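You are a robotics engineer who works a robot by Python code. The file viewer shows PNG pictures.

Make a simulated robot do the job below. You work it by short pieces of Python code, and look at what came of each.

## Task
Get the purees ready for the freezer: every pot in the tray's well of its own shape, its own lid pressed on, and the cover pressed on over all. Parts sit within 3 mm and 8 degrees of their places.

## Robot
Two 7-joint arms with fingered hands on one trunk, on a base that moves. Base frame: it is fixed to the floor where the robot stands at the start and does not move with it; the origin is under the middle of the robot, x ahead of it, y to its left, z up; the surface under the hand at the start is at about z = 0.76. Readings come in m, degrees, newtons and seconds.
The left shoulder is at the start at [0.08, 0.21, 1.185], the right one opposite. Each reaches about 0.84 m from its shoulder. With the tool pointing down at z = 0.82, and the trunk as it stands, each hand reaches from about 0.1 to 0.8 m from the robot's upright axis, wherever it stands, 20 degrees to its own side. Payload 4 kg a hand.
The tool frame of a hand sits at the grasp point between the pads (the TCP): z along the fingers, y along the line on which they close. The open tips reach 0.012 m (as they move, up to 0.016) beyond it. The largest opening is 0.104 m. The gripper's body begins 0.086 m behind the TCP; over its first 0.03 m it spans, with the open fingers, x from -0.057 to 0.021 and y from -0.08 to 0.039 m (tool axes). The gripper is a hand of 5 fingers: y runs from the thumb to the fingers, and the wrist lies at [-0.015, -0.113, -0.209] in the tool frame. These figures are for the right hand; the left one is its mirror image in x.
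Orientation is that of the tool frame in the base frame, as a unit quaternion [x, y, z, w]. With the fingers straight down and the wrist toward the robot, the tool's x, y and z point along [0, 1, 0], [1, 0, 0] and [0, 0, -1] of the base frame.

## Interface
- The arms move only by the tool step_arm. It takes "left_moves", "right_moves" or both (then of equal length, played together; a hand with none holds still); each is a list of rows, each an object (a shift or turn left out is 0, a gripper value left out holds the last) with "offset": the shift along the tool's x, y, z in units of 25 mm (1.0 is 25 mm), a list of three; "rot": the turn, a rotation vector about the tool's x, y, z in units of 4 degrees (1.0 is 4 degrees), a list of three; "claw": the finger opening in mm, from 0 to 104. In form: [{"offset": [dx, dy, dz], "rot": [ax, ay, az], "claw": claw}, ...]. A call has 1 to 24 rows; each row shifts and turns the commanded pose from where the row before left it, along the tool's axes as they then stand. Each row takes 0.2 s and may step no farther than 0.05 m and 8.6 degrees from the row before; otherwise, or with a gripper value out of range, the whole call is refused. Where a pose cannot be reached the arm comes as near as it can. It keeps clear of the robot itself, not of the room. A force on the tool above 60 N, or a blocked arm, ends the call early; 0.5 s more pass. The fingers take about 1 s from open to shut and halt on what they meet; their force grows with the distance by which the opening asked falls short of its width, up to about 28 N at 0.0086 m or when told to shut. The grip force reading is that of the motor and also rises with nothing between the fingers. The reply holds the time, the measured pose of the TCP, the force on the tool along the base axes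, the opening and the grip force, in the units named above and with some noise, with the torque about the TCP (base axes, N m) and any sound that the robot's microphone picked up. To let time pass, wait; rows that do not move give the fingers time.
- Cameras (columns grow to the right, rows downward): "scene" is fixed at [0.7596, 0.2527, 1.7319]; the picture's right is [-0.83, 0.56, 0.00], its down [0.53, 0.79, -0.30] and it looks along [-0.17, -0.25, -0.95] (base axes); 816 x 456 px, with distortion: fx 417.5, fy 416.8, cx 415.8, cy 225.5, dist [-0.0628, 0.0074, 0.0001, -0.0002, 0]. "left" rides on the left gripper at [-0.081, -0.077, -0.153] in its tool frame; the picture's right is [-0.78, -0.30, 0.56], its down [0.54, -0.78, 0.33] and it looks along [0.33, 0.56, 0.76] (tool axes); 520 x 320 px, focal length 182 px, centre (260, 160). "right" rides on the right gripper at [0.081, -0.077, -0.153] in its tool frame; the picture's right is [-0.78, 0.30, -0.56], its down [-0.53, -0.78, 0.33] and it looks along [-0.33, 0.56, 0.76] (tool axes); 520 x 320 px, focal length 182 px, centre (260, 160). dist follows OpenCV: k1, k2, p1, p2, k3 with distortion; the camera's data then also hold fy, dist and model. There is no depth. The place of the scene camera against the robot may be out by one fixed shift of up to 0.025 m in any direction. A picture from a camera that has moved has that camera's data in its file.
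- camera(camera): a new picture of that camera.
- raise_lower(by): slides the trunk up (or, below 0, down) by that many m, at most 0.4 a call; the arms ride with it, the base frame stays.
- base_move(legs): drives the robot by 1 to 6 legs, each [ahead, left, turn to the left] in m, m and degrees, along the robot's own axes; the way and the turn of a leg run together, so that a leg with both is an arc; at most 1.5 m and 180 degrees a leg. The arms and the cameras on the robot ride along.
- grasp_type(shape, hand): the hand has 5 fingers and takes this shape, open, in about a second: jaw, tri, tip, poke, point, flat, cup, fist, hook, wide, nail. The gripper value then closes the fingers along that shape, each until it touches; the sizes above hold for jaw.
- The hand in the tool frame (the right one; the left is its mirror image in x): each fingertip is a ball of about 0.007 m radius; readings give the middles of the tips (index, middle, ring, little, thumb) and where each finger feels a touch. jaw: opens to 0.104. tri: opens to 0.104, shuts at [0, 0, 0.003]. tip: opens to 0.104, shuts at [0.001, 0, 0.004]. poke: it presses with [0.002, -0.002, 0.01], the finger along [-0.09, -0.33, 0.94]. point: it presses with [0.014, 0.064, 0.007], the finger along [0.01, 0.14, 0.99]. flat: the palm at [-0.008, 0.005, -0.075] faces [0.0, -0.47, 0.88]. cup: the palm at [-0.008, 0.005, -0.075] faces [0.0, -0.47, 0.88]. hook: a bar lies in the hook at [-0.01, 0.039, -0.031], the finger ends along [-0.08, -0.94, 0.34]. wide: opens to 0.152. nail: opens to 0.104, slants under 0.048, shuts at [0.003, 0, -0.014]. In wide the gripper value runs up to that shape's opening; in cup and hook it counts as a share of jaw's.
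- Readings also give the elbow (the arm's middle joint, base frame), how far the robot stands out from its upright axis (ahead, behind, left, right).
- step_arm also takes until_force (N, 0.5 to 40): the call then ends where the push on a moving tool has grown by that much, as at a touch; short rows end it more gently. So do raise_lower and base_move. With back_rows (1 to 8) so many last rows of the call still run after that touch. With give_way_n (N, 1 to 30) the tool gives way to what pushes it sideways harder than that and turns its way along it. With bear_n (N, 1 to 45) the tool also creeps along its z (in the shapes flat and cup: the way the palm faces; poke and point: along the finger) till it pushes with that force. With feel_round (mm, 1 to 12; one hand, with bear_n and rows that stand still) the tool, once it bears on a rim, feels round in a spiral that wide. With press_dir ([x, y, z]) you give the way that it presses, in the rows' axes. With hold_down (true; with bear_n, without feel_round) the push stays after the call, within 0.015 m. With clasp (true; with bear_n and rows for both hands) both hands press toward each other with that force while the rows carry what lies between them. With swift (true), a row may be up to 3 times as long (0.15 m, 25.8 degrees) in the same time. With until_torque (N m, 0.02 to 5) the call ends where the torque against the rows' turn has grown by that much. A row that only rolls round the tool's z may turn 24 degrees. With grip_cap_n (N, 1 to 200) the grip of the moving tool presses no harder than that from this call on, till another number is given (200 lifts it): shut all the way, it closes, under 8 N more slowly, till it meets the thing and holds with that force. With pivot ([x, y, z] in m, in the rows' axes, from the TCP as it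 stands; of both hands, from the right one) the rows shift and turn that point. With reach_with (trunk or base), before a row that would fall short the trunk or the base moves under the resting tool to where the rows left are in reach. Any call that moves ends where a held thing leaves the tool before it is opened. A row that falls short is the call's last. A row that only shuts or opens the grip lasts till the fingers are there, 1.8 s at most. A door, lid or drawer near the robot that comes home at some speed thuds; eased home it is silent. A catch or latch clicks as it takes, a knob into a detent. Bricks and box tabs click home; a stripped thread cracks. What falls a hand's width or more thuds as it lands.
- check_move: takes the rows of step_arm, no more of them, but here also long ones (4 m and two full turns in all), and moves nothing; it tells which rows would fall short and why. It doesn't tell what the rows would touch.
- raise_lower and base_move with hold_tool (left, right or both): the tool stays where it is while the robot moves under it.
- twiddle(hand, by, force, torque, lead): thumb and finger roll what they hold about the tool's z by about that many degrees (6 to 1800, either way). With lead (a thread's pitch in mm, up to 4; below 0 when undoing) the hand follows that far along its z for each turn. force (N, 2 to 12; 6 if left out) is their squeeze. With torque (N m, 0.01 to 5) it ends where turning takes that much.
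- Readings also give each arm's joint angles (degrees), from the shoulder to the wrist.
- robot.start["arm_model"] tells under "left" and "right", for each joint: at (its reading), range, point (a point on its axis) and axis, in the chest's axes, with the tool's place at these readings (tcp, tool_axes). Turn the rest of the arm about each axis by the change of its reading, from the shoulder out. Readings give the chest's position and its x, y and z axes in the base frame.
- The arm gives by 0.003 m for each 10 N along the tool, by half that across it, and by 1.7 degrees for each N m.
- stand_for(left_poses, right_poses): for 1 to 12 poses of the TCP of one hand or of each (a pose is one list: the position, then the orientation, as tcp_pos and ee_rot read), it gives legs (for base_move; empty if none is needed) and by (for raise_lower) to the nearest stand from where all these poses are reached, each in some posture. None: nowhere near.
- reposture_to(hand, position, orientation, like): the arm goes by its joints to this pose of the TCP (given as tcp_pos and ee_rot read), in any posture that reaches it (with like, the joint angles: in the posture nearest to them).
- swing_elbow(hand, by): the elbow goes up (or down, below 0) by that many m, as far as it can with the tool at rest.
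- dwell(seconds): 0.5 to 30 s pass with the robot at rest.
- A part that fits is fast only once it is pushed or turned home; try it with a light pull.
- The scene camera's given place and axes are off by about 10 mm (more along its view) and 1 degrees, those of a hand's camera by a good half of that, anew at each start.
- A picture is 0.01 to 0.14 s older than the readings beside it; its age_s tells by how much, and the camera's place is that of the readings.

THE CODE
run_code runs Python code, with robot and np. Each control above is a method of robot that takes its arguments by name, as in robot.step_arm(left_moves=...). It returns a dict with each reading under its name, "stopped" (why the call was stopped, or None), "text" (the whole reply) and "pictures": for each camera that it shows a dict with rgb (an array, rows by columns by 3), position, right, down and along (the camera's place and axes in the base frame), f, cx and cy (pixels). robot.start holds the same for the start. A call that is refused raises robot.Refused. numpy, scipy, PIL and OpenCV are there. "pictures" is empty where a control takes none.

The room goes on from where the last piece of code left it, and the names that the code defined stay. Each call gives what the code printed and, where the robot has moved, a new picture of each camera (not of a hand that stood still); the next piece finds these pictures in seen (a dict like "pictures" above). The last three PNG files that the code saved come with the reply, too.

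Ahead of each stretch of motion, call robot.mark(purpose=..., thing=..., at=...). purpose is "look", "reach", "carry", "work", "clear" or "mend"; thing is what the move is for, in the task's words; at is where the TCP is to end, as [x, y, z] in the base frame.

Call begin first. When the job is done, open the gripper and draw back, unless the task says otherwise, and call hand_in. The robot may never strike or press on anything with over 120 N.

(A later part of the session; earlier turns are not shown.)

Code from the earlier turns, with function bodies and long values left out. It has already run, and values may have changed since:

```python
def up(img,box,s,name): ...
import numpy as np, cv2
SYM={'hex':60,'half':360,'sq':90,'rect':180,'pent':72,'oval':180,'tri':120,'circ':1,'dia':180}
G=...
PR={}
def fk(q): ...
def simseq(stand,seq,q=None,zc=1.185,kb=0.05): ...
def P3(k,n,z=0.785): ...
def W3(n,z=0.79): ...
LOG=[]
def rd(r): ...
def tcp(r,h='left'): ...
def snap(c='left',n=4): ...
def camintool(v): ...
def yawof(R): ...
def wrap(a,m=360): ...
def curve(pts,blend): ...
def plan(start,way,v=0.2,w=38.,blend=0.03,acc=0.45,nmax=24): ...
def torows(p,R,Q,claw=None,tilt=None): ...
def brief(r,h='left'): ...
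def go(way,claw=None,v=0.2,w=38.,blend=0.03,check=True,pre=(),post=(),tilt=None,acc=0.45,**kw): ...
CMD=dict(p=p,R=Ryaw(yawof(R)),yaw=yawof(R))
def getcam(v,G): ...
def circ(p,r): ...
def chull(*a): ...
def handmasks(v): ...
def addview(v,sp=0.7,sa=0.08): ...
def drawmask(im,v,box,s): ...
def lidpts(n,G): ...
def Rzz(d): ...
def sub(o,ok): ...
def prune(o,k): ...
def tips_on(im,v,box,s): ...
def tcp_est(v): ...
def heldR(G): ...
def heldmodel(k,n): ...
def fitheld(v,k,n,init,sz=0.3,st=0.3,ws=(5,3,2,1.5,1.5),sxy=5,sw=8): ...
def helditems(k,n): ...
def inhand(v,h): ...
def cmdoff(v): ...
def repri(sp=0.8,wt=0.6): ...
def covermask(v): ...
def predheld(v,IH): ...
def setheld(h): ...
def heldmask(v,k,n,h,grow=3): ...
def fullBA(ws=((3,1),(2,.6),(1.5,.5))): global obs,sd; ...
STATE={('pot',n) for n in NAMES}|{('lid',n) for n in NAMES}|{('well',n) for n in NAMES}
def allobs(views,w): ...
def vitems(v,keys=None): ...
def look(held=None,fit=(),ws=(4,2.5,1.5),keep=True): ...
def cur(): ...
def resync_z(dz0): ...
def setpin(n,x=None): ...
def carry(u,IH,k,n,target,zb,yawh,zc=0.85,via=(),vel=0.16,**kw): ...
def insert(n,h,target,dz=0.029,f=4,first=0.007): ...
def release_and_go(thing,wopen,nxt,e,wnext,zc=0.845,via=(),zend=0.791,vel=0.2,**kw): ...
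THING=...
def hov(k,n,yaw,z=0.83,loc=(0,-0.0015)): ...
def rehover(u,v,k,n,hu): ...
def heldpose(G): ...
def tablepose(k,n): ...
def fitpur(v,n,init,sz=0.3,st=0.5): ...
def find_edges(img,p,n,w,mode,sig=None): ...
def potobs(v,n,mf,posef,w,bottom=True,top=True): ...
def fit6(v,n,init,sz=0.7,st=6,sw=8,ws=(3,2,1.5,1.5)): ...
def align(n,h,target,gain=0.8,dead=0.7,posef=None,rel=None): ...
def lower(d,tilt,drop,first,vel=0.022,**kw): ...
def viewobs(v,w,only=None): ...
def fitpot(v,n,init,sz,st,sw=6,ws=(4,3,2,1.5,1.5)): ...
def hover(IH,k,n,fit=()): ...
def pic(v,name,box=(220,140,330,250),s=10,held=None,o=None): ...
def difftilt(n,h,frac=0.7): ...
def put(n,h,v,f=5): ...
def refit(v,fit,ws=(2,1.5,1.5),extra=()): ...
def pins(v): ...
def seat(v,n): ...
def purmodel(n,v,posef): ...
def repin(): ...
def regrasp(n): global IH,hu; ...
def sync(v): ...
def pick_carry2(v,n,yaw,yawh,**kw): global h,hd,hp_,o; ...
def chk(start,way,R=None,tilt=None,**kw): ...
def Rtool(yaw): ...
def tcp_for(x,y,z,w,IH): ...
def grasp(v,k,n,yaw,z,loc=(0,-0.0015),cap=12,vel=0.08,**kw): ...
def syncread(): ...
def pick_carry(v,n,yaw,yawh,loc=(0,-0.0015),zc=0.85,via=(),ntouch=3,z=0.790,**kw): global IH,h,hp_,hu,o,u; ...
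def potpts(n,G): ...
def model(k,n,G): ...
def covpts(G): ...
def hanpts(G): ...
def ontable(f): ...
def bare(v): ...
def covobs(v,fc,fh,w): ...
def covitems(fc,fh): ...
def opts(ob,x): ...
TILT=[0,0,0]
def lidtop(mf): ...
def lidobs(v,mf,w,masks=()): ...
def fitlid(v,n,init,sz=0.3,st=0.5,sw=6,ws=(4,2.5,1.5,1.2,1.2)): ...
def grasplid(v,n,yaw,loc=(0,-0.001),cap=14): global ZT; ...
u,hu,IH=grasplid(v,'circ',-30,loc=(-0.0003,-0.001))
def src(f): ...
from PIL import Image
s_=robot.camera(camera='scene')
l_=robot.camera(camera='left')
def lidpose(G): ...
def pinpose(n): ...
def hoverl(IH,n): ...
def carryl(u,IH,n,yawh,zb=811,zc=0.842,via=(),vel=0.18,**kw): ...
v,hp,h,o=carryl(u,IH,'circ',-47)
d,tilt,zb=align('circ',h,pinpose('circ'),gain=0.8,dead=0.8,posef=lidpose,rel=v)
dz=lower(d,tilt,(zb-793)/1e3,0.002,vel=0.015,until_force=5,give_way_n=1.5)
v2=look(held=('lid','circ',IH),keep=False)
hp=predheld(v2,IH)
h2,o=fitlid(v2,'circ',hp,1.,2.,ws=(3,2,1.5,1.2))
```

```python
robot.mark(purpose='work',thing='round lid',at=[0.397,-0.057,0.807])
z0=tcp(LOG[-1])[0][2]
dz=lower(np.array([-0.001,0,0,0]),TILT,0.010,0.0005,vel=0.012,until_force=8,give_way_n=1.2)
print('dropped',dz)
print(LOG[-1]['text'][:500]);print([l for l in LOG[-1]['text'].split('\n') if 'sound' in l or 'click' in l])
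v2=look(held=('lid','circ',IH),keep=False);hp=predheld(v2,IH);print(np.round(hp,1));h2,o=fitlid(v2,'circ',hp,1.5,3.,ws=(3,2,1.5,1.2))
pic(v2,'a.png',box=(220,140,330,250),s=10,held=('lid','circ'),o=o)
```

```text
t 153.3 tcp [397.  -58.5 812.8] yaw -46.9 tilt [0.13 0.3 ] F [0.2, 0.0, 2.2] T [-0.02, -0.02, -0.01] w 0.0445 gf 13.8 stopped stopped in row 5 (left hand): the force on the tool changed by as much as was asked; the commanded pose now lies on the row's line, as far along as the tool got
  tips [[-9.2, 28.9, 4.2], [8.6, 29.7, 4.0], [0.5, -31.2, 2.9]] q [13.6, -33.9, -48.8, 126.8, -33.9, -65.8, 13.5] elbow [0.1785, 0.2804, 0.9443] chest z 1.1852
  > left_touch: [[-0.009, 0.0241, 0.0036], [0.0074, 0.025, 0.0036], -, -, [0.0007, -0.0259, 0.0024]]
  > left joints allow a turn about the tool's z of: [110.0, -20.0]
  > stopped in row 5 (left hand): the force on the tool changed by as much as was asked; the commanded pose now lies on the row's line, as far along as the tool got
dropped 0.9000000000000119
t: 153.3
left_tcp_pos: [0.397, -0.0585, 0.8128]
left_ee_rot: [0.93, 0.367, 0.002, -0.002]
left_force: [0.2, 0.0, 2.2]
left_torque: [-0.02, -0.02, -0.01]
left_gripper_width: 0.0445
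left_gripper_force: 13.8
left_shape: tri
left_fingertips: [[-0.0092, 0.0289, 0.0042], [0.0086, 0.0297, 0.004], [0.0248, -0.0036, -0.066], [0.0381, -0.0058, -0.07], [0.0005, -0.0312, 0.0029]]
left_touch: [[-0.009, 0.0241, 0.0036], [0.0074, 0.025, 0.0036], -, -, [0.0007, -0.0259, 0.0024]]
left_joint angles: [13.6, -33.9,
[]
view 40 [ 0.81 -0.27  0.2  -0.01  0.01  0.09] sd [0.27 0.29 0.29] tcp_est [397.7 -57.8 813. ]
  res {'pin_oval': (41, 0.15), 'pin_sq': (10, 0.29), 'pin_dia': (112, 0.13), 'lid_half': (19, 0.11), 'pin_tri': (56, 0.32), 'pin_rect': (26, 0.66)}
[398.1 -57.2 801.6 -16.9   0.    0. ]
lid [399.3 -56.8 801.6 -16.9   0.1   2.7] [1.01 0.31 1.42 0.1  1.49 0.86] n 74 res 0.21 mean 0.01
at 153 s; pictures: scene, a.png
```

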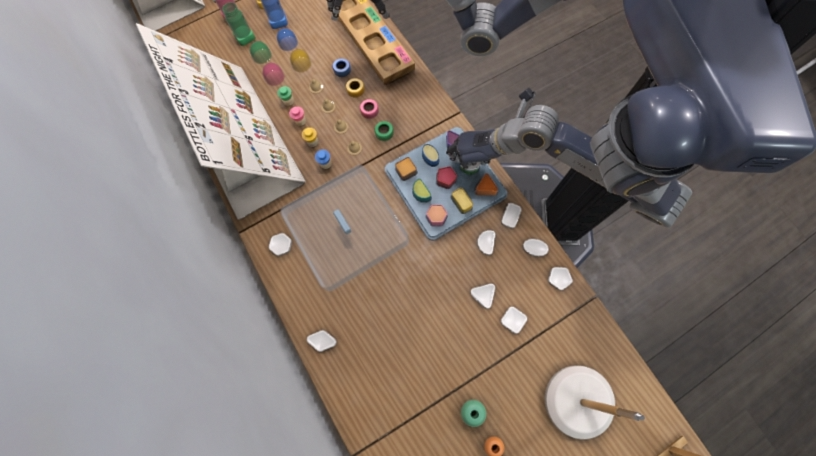

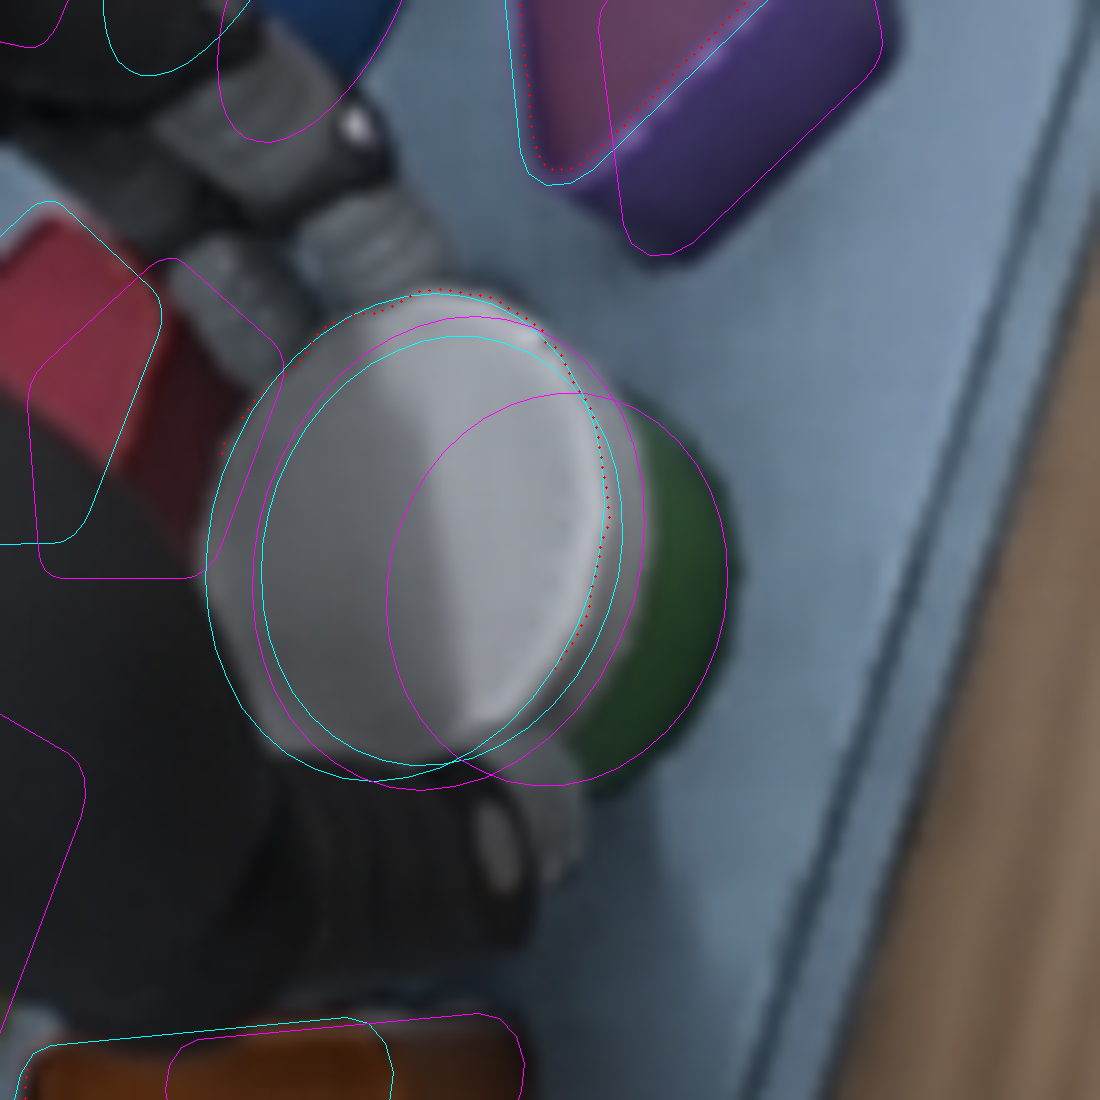

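```python
def extra(r): return [l for l in r['text'].split('\n') if not l.startswith(('left_','right_','t:','trunk','robot x','stands','chest','left joints','right joints'))]
r=rd(robot.step_arm(left_moves=[{}]*6,bear_n=16));brief(r);print(extra(r))
v2=look(held=('lid','circ',IH),keep=False);hp=predheld(v2,IH);print(np.round(hp,1));h2,o=fitlid(v2,'circ',hp,1.5,3.,ws=(3,2,1.5,1.2))
pic(v2,'a.png',box=(220,140,330,250),s=10,held=('lid','circ'),o=o)
```

```text
t 154.9 tcp [397.6 -57.7 808.3] yaw -46.9 tilt [-0.04  0.11] F [-1.4, 1.3, 13.8] T [0.05, 0.1, 0.0] w 0.045 gf 14.0 stopped None
  tips [[-9.5, 27.8, 4.1], [9.1, 28.6, 3.1], [0.4, -32.6, 2.5]] q [13.2, -34.2, -47.4, 125.9, -33.1, -63.9, 13.5] elbow [0.1721, 0.284, 0.9439] chest z 1.1857
  > left_mean force: [-1.13, 0.62, 11.26]
  > left_touch: [[-0.0069, 0.0243, 0.0025], [0.0072, 0.0251, 0.0036], -, -, [0.0005, -0.0268, 0.0032]]
  > left joints allow a turn about the tool's z of: [110.0, -20.0]
[]
view 41 [-0.77  0.45  0.29 -0.02  0.02 -0.02] sd [0.27 0.29 0.28] tcp_est [398.1 -58.1 807.6]
  res {'pin_oval': (43, 0.14), 'pin_sq': (9, 0.26), 'pin_dia': (114, 0.12), 'lid_half': (17, 0.31), 'pin_tri': (60, 0.35), 'pin_rect': (18, 0.68)}
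[398.6 -57.6 796.2 -16.9   0.    0. ]
lid [399.3 -57.3 796.9 -16.9   1.4  -4.2] [1.02 0.31 1.4  0.1  1.61 1.01] n 77 res 0.21 mean -0.03
at 155 s; pictures: scene, left, a.png
```

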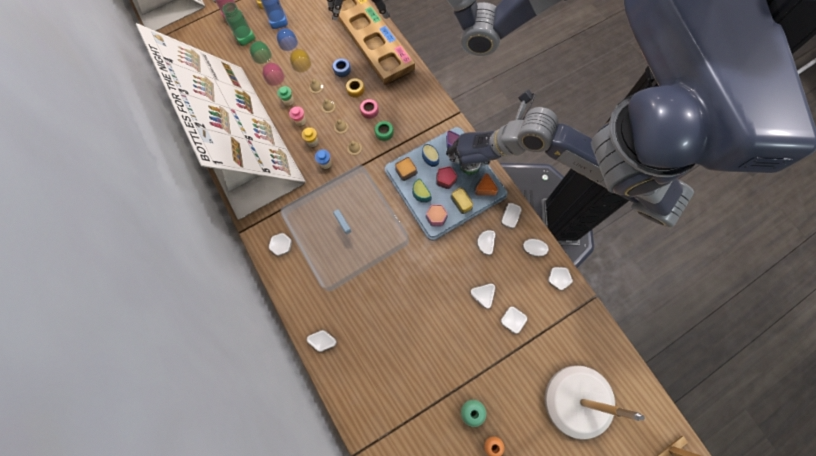

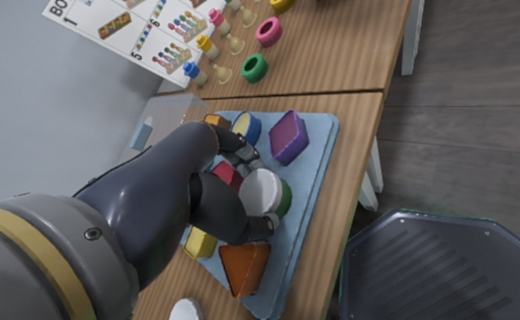

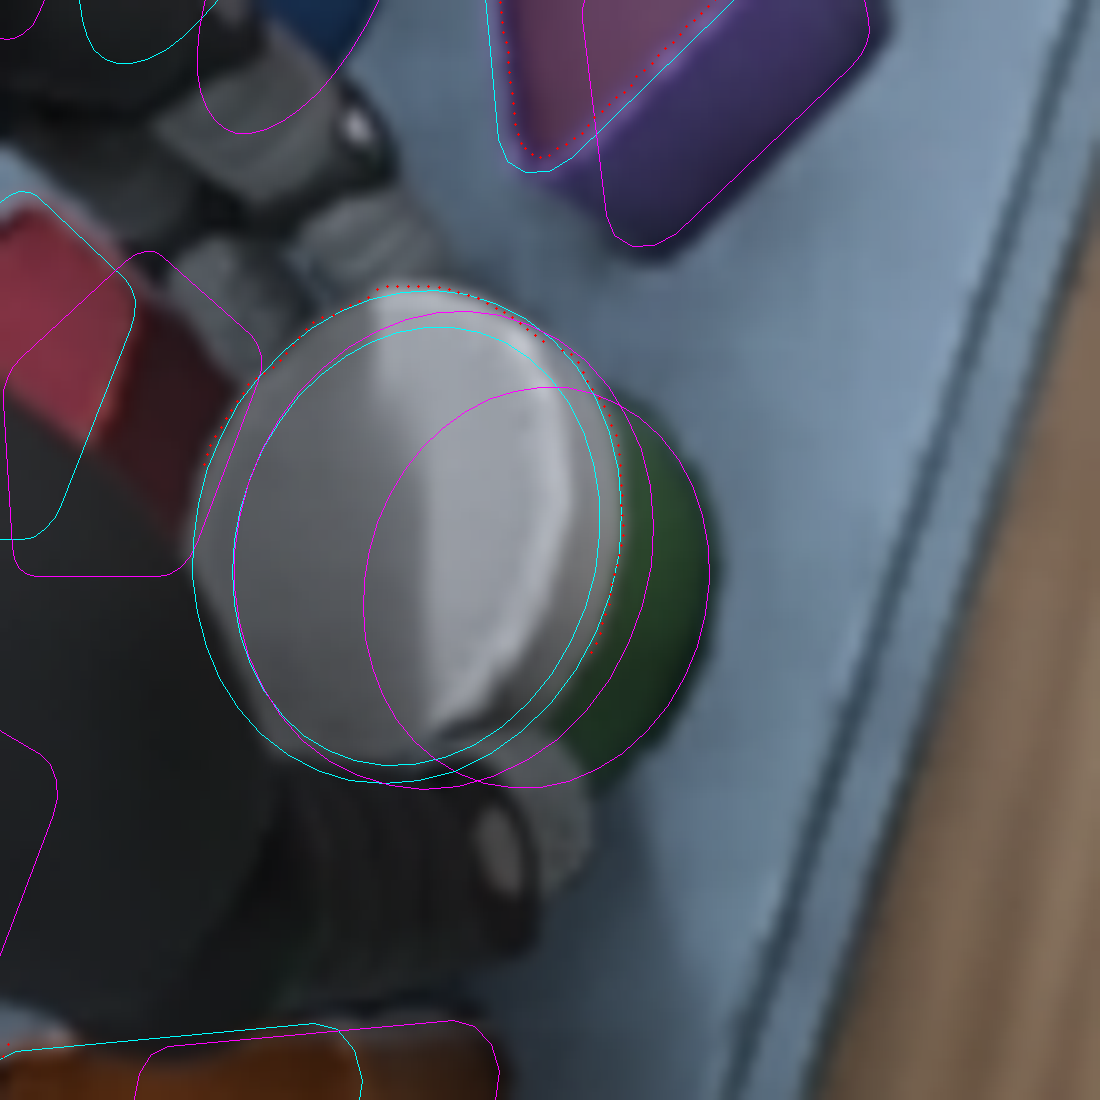

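```python
print(LOG[-1]['text'])
up(v2['rgb'],(220,140,330,250),10,'b.png')
for z0_,b0 in((801,0),(800,5)):
    h2,o=fitlid(v2,'circ',[399,-57,z0_,-16.9,0,b0],2,5.,ws=(1.5,1.2,1.2))
pic(v2,'a.png',box=(220,140,330,250),s=10,held=('lid','circ'),o=o)
sc=snap('scene');up(sc['rgb'],(430,120,520,210),12,'c.png')
```

```text
t: 154.9
left_tcp_pos: [0.3976, -0.0577, 0.8083]
left_ee_rot: [0.93, 0.367, 0.001, 0.0]
left_force: [-1.4, 1.3, 13.8]
left_mean force: [-1.13, 0.62, 11.26]
left_torque: [0.05, 0.1, 0.0]
left_gripper_width: 0.045
left_gripper_force: 14.0
left_shape: tri
left_fingertips: [[-0.0095, 0.0278, 0.0041], [0.0091, 0.0286, 0.0031], [0.0248, -0.0036, -0.066], [0.0381, -0.0058, -0.07], [0.0004, -0.0326, 0.0025]]
left_touch: [[-0.0069, 0.0243, 0.0025], [0.0072, 0.0251, 0.0036], -, -, [0.0005, -0.0268, 0.0032]]
left_joint angles: [13.2, -34.2, -47.4, 125.9, -33.1, -63.9, 13.5]
left_elbow: [0.1721, 0.284, 0.9439]
right_tcp_pos: [0.4595, -0.4375, 0.9882]
right_ee_rot: [0.887, 0.461, 0.0, -0.002]
right_force: [0.0, -0.2, -0.4]
right_mean force: [0.22, -0.09, 0.15]
right_torque: [0.0, 0.01, 0.01]
right_gripper_width: 0.1036
right_gripper_force: 0.1
right_shape: jaw
right_fingertips: [[0.0066, 0.058, 0.0023], [-0.0103, 0.0594, 0.0036], [-0.0285, 0.0586, 0.0002], [-0.0432, 0.0571, -0.0188], [-0.0007, -0.0599, 0.0021]]
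right_joint angles: [8.2, 42.4, -1.0, 99.2, 5.2, -104.7, -4.2]
right_elbow: [0.2303, -0.27, 0.9544]
left joints allow a turn about the tool's z of: [110.0, -20.0]
trunk travel left (down, up): [-0.561, 0.279]
robot x, y, heading: [0.1508, 0.0791, -35.3]
stands out: [0.625, 0.27, 0.287, 0.304]
chest position: [0.1498, 0.0757, 1.1857]
chest axes: [[0.8182, -0.575, -0.0006], [0.575, 0.8182, 0.0006], [0.0001, -0.0008, 1.0]]
lid [399.8 -56.6 801.1 -16.9   1.2   7.4] [1.3  0.34 1.81 0.1  1.08 0.81] n 81 res 0.15 mean -0.00
lid [400.4 -56.7 800.2 -16.9   1.2   7. ] [1.29 0.34 1.8  0.1  1.09 0.82] n 81 res 0.16 mean -0.02
at 155 s; pictures: b.png, a.png, c.png
```

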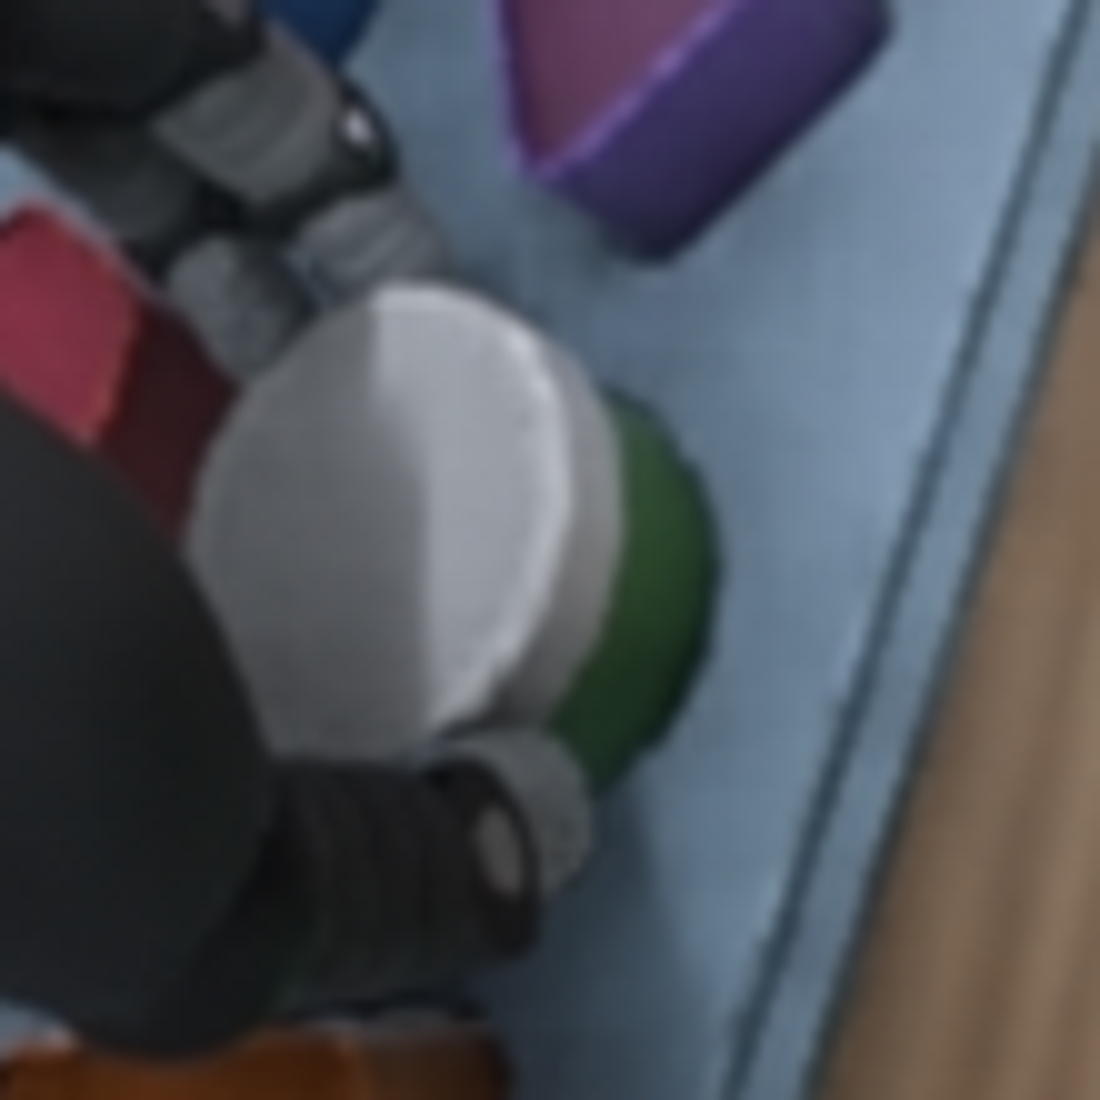

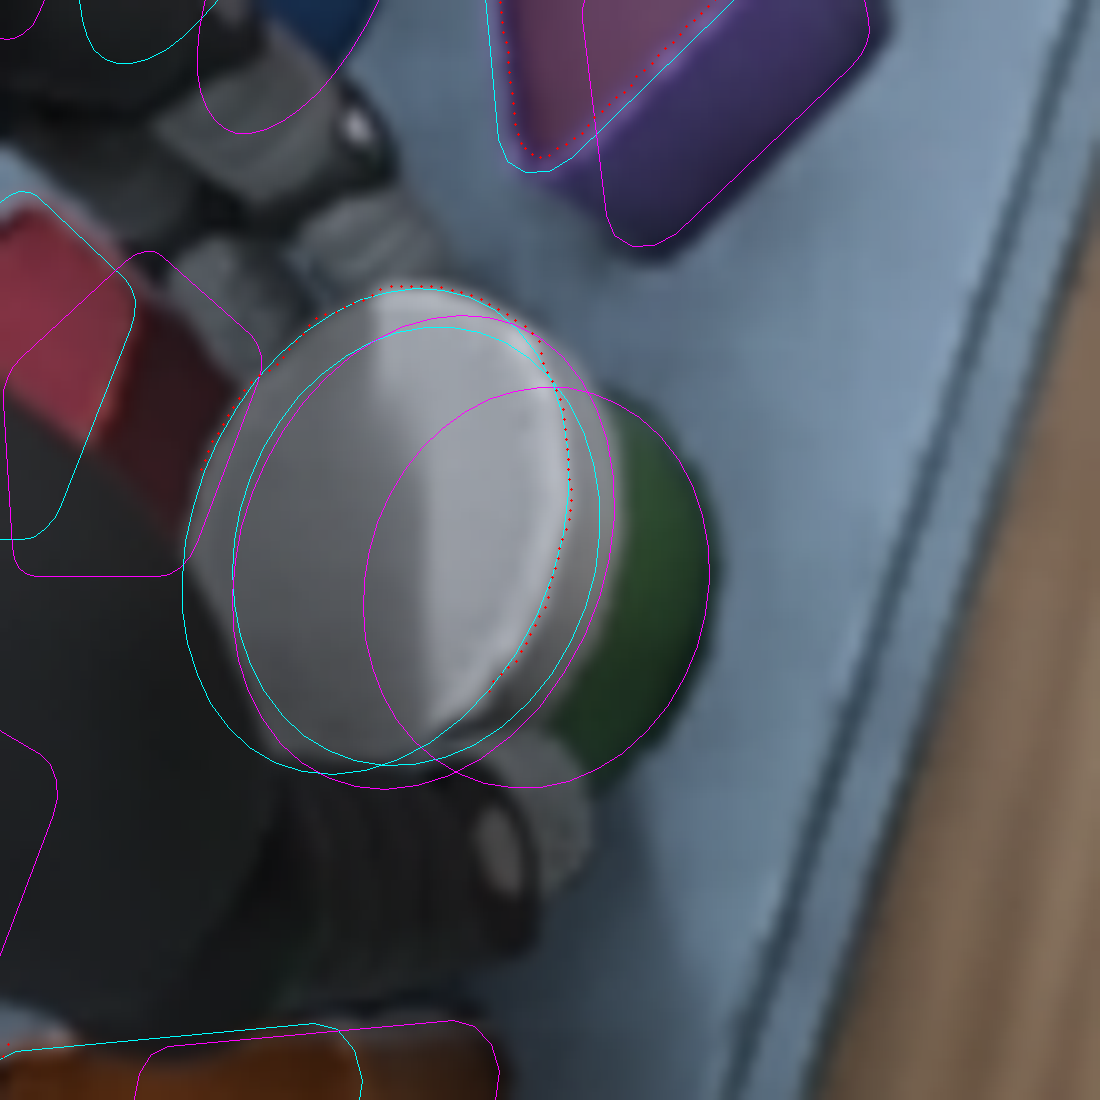

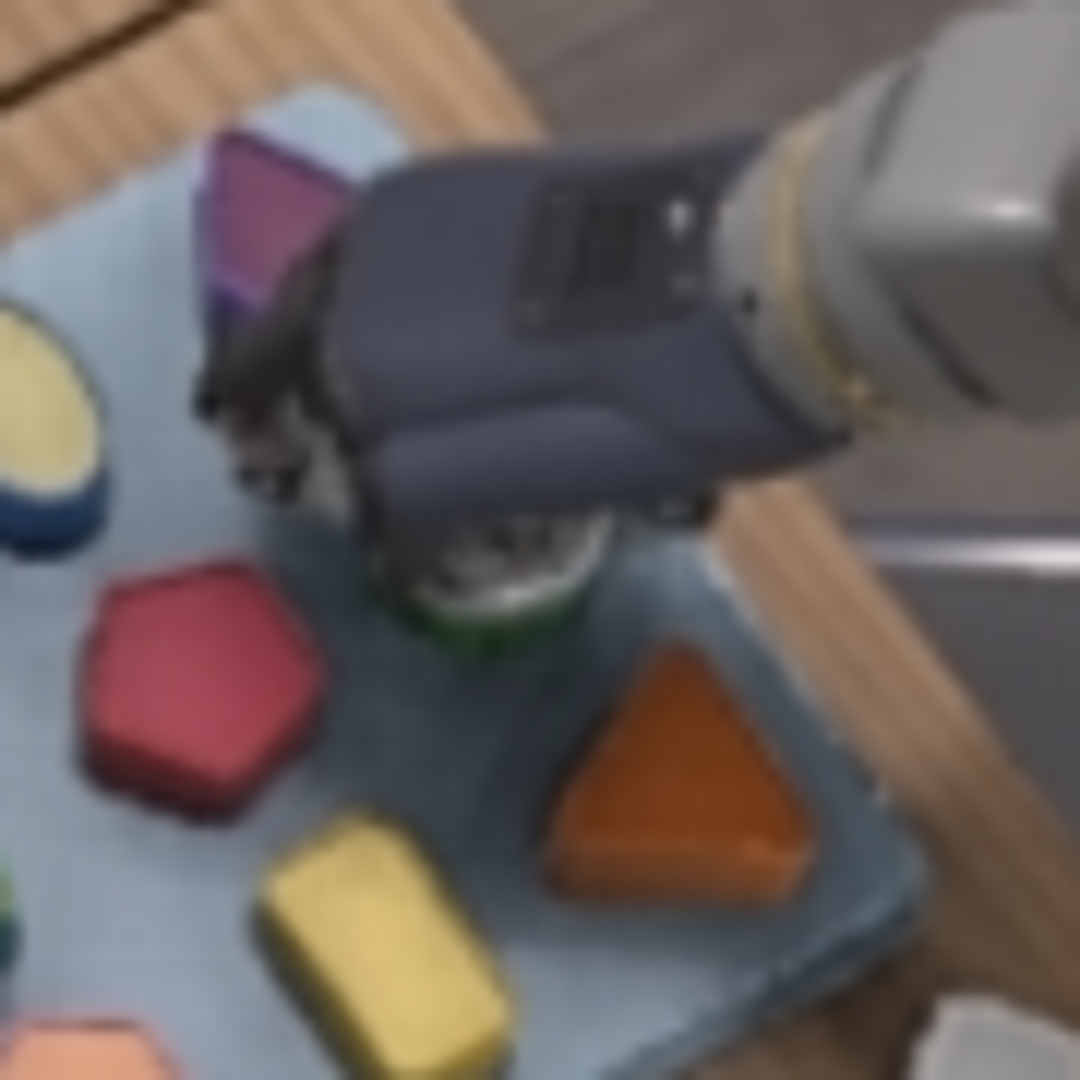

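```python
robot.mark(purpose='mend',thing='round lid',at=[0.396,-0.057,0.808])
sync(v2)
def rowsb(db,n=1,rot=None):
    """rows for a shift db (base axes, m) in n equal steps"""
    o=CMD['R'].T@np.array(db)/n/0.025;return [{'offset':[float(x) for x in o]} for _ in range(n)]
e_=np.array([-0.9,0.44,0])
r=rd(robot.step_arm(left_moves=[{}]+rowsb(e_*0.0024,3)+[{}],bear_n=3));brief(r);print(extra(r))
v2=look(held=('lid','circ',IH),keep=False)
h2,o=fitlid(v2,'circ',[398.5,-56,801,-16.9,1,6],2,5.,ws=(2,1.5,1.2,1.2))
pic(v2,'a.png',box=(220,140,330,250),s=10,held=('lid','circ'),o=o)
```

```text
t 156.1 tcp [397.9 -58.  806.8] yaw -46.8 tilt [-0.13  0.32] F [1.3, -2.9, 2.3] T [-0.04, -0.02, 0.0] w 0.0451 gf 13.9 stopped None
  tips [[-9.5, 27.8, 4.1], [8.2, 29.5, 4.1], [0.4, -32.6, 2.5]] q [12.8, -34.7, -47.3, 125.9, -33.8, -63.5, 13.8] elbow [0.1749, 0.2831, 0.9488] chest z 1.1861
  > left_touch: [[-0.0076, 0.0243, 0.0035], [0.0083, 0.0243, 0.0019], -, -, [-0.0001, -0.0254, 0.0023]]
  > left joints allow a turn about the tool's z of: [110.0, -20.0]
[]
view 42 [-0.7  -0.63  0.   -0.02  0.01  0.01] sd [0.26 0.29 0.28] tcp_est [397.5 -57.6 806.4]
  res {'pin_oval': (43, 0.14), 'pin_sq': (9, 0.27), 'pin_dia': (114, 0.09), 'lid_half': (18, 0.1), 'pin_tri': (57, 0.24), 'pin_rect': (16, 0.58)}
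lid [398.9 -56.1 801.1 -16.9   2.6   8.5] [1.32 0.34 1.83 0.1  1.09 0.79] n 78 res 0.15 mean -0.02
at 156 s; pictures: scene, a.png
```

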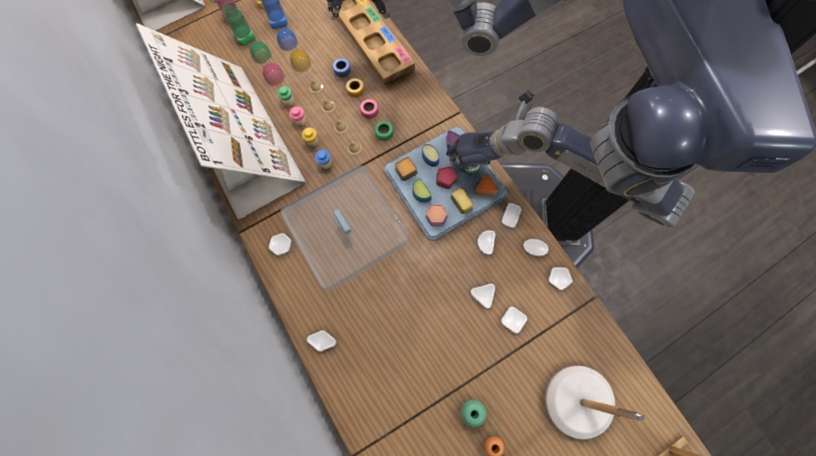

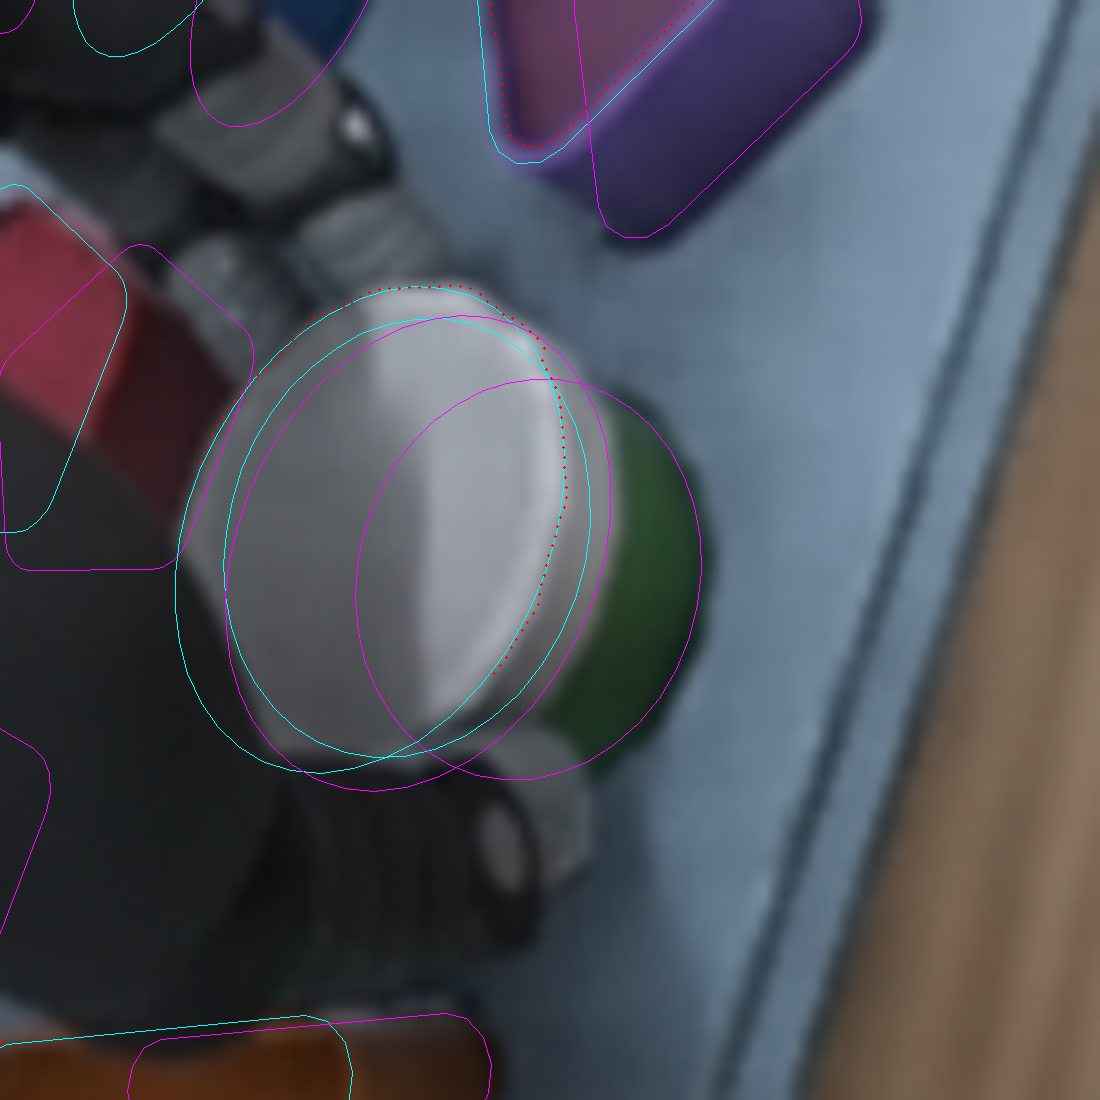

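```python
sync(v2);pe,Re=tcp_est(v2)
tl=Rzz(h2[3])@np.r_[h2[4],h2[5],0];ang=np.linalg.norm(tl);ax=-tl/ang;uu=np.cross(ax,[0,0,1.]);print(ang,ax,uu)
piv=np.array([0.3983,-0.0565,0.8029])-uu*0.0225
ang=8.
rows=[{'rot':[float(x) for x in Re.T@ax*ang/4/5]} for _ in range(5)]+[{}]
r=rd(robot.step_arm(left_moves=rows,bear_n=4,pivot=[float(x) for x in Re.T@(piv-pe)]));brief(r);print(extra(r))
v2=look(held=('lid','circ',IH),keep=False)
h2,o=fitlid(v2,'circ',[398.5,-56,799,-16.9,0,2],2,5.,ws=(3,2,1.5,1.2,1.2))
pic(v2,'a.png',box=(220,140,330,250),s=10,held=('lid','circ'),o=o);up(v2['rgb'],(220,140,330,250),10,'b.png')
```

```text
8.8780538647947 [-0.5597924  -0.82863289 -0.        ] [-0.82863289  0.5597924   0.        ]
t 157.5 tcp [395.9 -57.4 803.5] yaw -47.1 tilt [-7.79  1.62] F [1.6, -2.5, 3.7] T [0.04, 0.03, 0.01] w 0.0438 gf 13.3 stopped None
  tips [[-9.6, 27.7, 2.8], [8.8, 30.1, 3.7], [0.5, -28.2, 1.6]] q [7.2, -41.8, -42.4, 124.6, -42.2, -48.4, 19.9] elbow [0.1566, 0.3109, 0.9759] chest z 1.1861
  > left_touch: [[-0.0078, 0.024, 0.0023], [0.0078, 0.0246, 0.0018], -, -, [0.0011, -0.0254, 0.0003]]
  > left joints allow a turn about the tool's z of: [120.0, -10.0]
[]
view 43 [ 0.34  0.41 -0.3  -0.02  0.02  0.01] sd [0.26 0.29 0.29] tcp_est [396.2 -57.5 803.2]
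  res {'pin_oval': (38, 0.07), 'pin_dia': (107, 0.08), 'lid_half': (16, 0.14), 'pin_tri': (63, 0.28), 'pin_rect': (13, 0.45)}
lid [400.4 -56.  799.4 -16.9   2.6   6.9] [1.68 0.51 1.8  0.1  1.04 0.73] n 69 res 0.17 mean 0.02
at 158 s; pictures: scene, left, a.png, b.png
```

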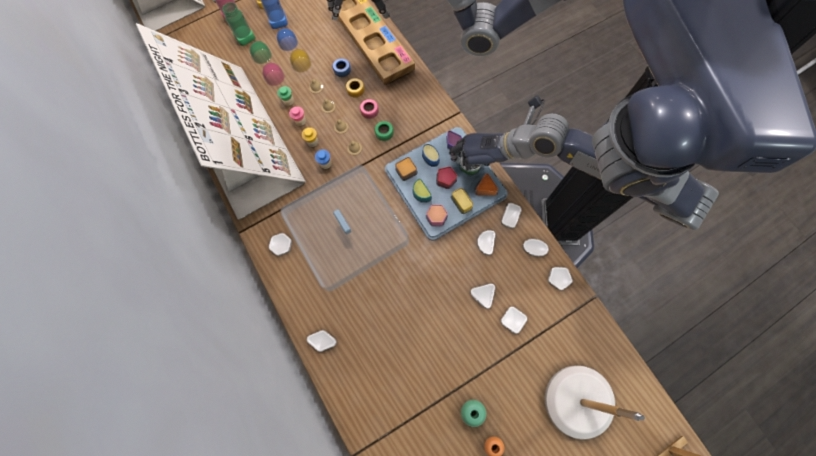

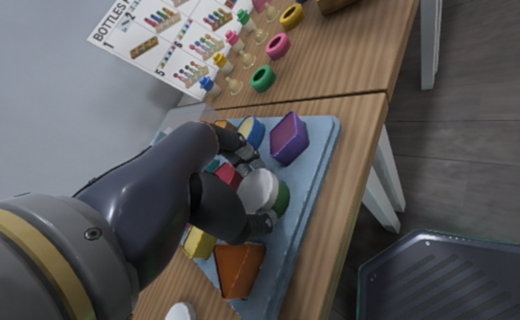

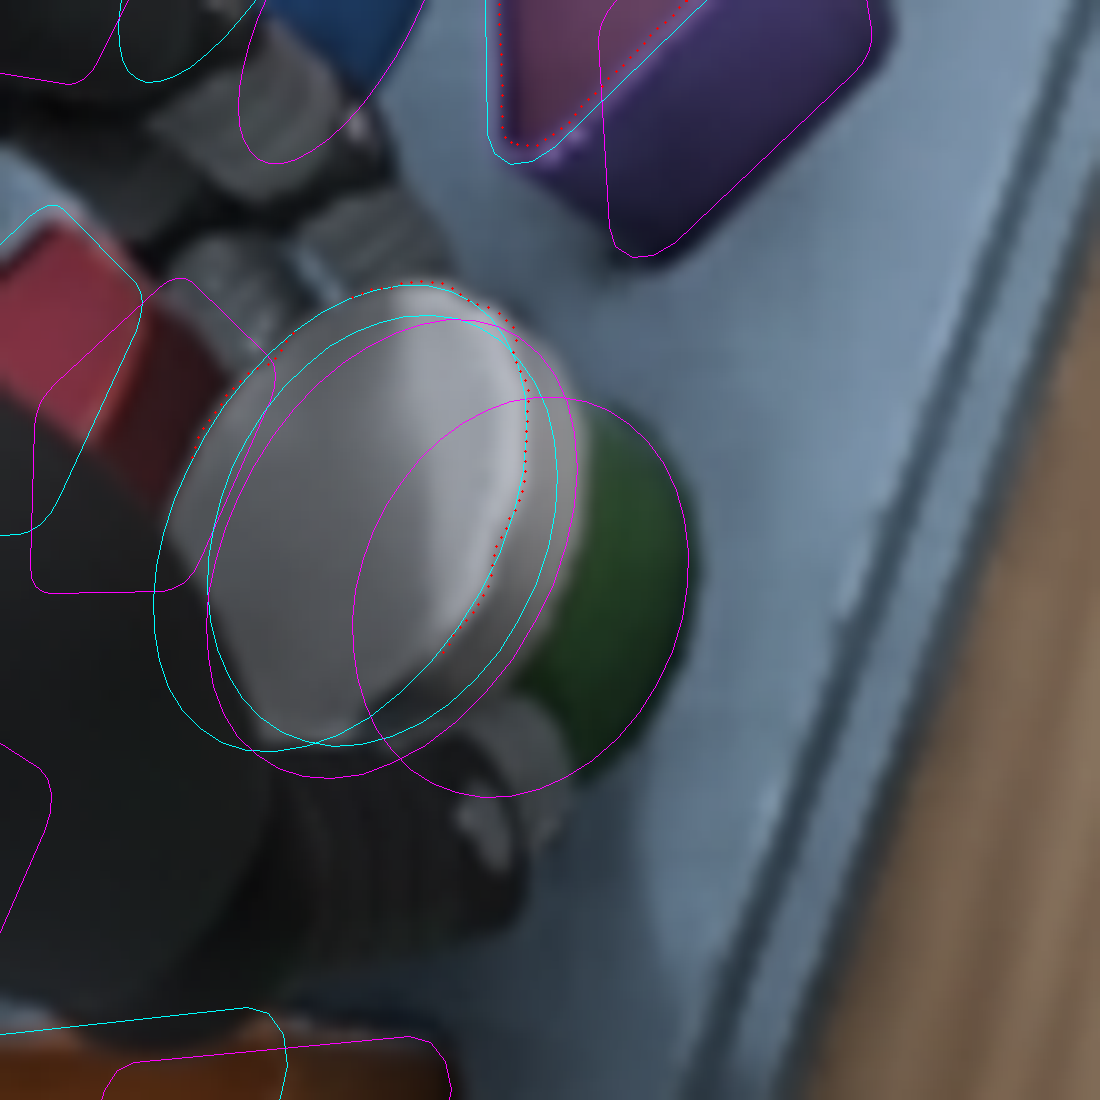

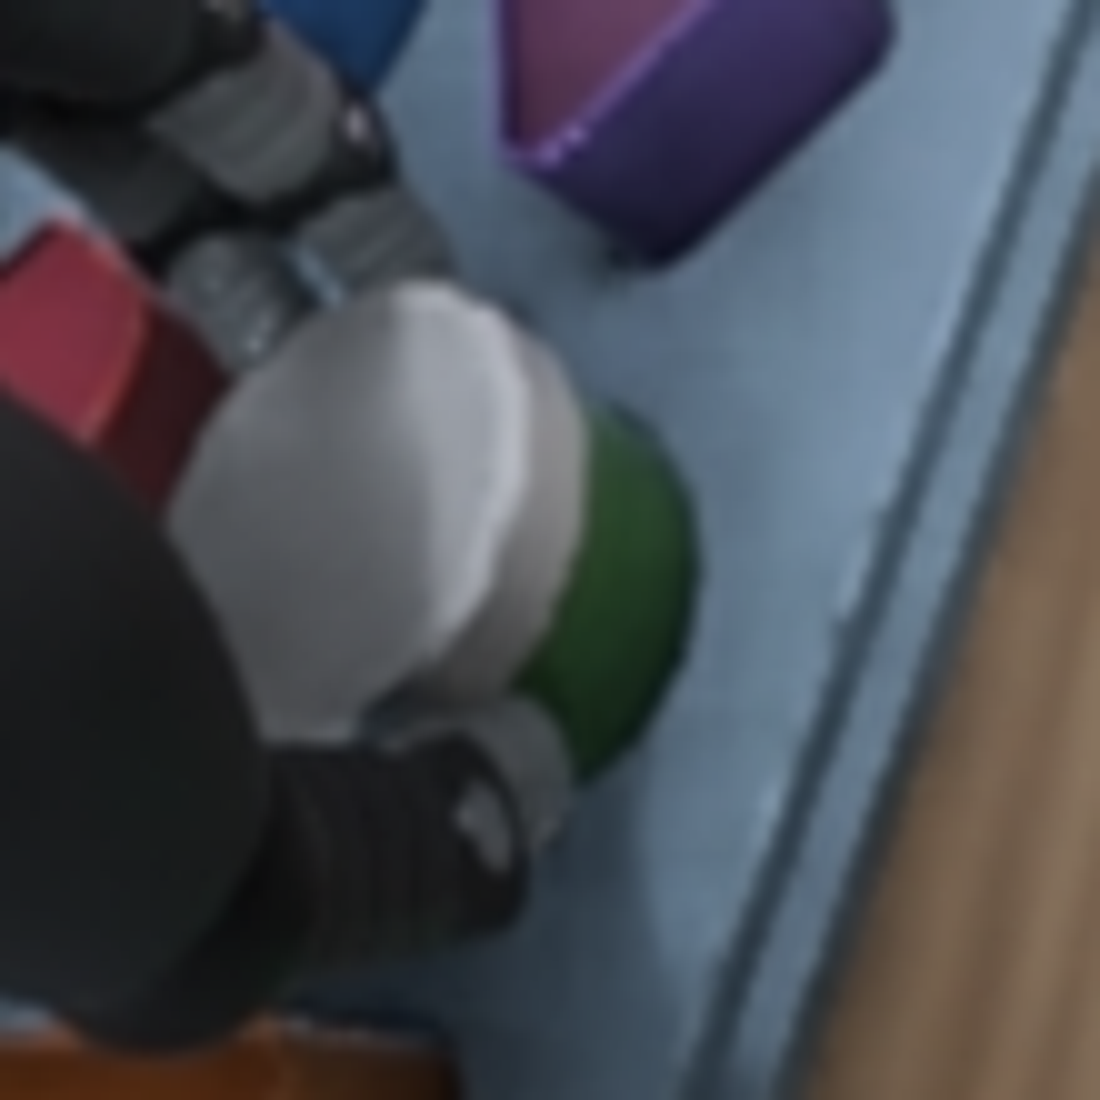

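```python
r=rd(robot.step_arm(left_moves=[{'claw':56}]));brief(r);print(extra(r))
v3=look(held=('lid','circ',IH),keep=False)
for init in ([398.5,-56,797,-16.9,0,0],[398.5,-56,802,-16.9,0,0],[398.5,-56,801,-16.9,2,6]):
    h3,o=fitlid(v3,'circ',init,3,5.,ws=(2.5,2,1.5,1.2,1.2))
pic(v3,'a.png',box=(220,140,330,250),s=10,held=('lid','circ'),o=o);up(v3['rgb'],(220,140,330,250),10,'b.png')
```

```text
t 159.9 tcp [395.5 -57.7 803.4] yaw -47.1 tilt [-7.61  1.81] F [0.8, 0.2, 1.2] T [0.01, 0.01, -0.02] w 0.0566 gf 0.0 stopped None
  tips [[-9.4, 34.9, 4.0], [7.7, 36.7, 3.7], [-0.1, -35.9, 2.7]] q [7.4, -41.7, -42.7, 124.5, -42.5, -48.7, 20.0] elbow [0.1566, 0.3109, 0.9759] chest z 1.1861
  > left_mean force: [0.35, -0.43, 0.49]
  > left joints allow a turn about the tool's z of: [120.0, -10.0]
[]
view 44 [ 0.51  0.31 -0.22 -0.01  0.02  0.  ] sd [0.27 0.29 0.3 ] tcp_est [395.8 -57.9 803. ]
  res {'pin_oval': (35, 0.13), 'pin_dia': (106, 0.14), 'lid_half': (17, 0.18), 'pin_tri': (64, 0.29), 'pin_rect': (13, 0.5)}
lid [398.1 -57.3 797.  -16.9   2.   -3. ] [2.29 0.7  2.5  0.1  1.69 1.18] n 63 res 0.14 mean 0.00
lid [398.5 -56.3 801.4 -16.9   2.1   7.9] [2.19 0.65 2.4  0.1  1.04 0.81] n 71 res 0.10 mean 0.00
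lid [399.1 -56.5 800.8 -16.9   2.1   7.7] [2.19 0.65 2.4  0.1  1.04 0.82] n 71 res 0.10 mean 0.01
at 160 s; pictures: scene, left, a.png, b.png
```

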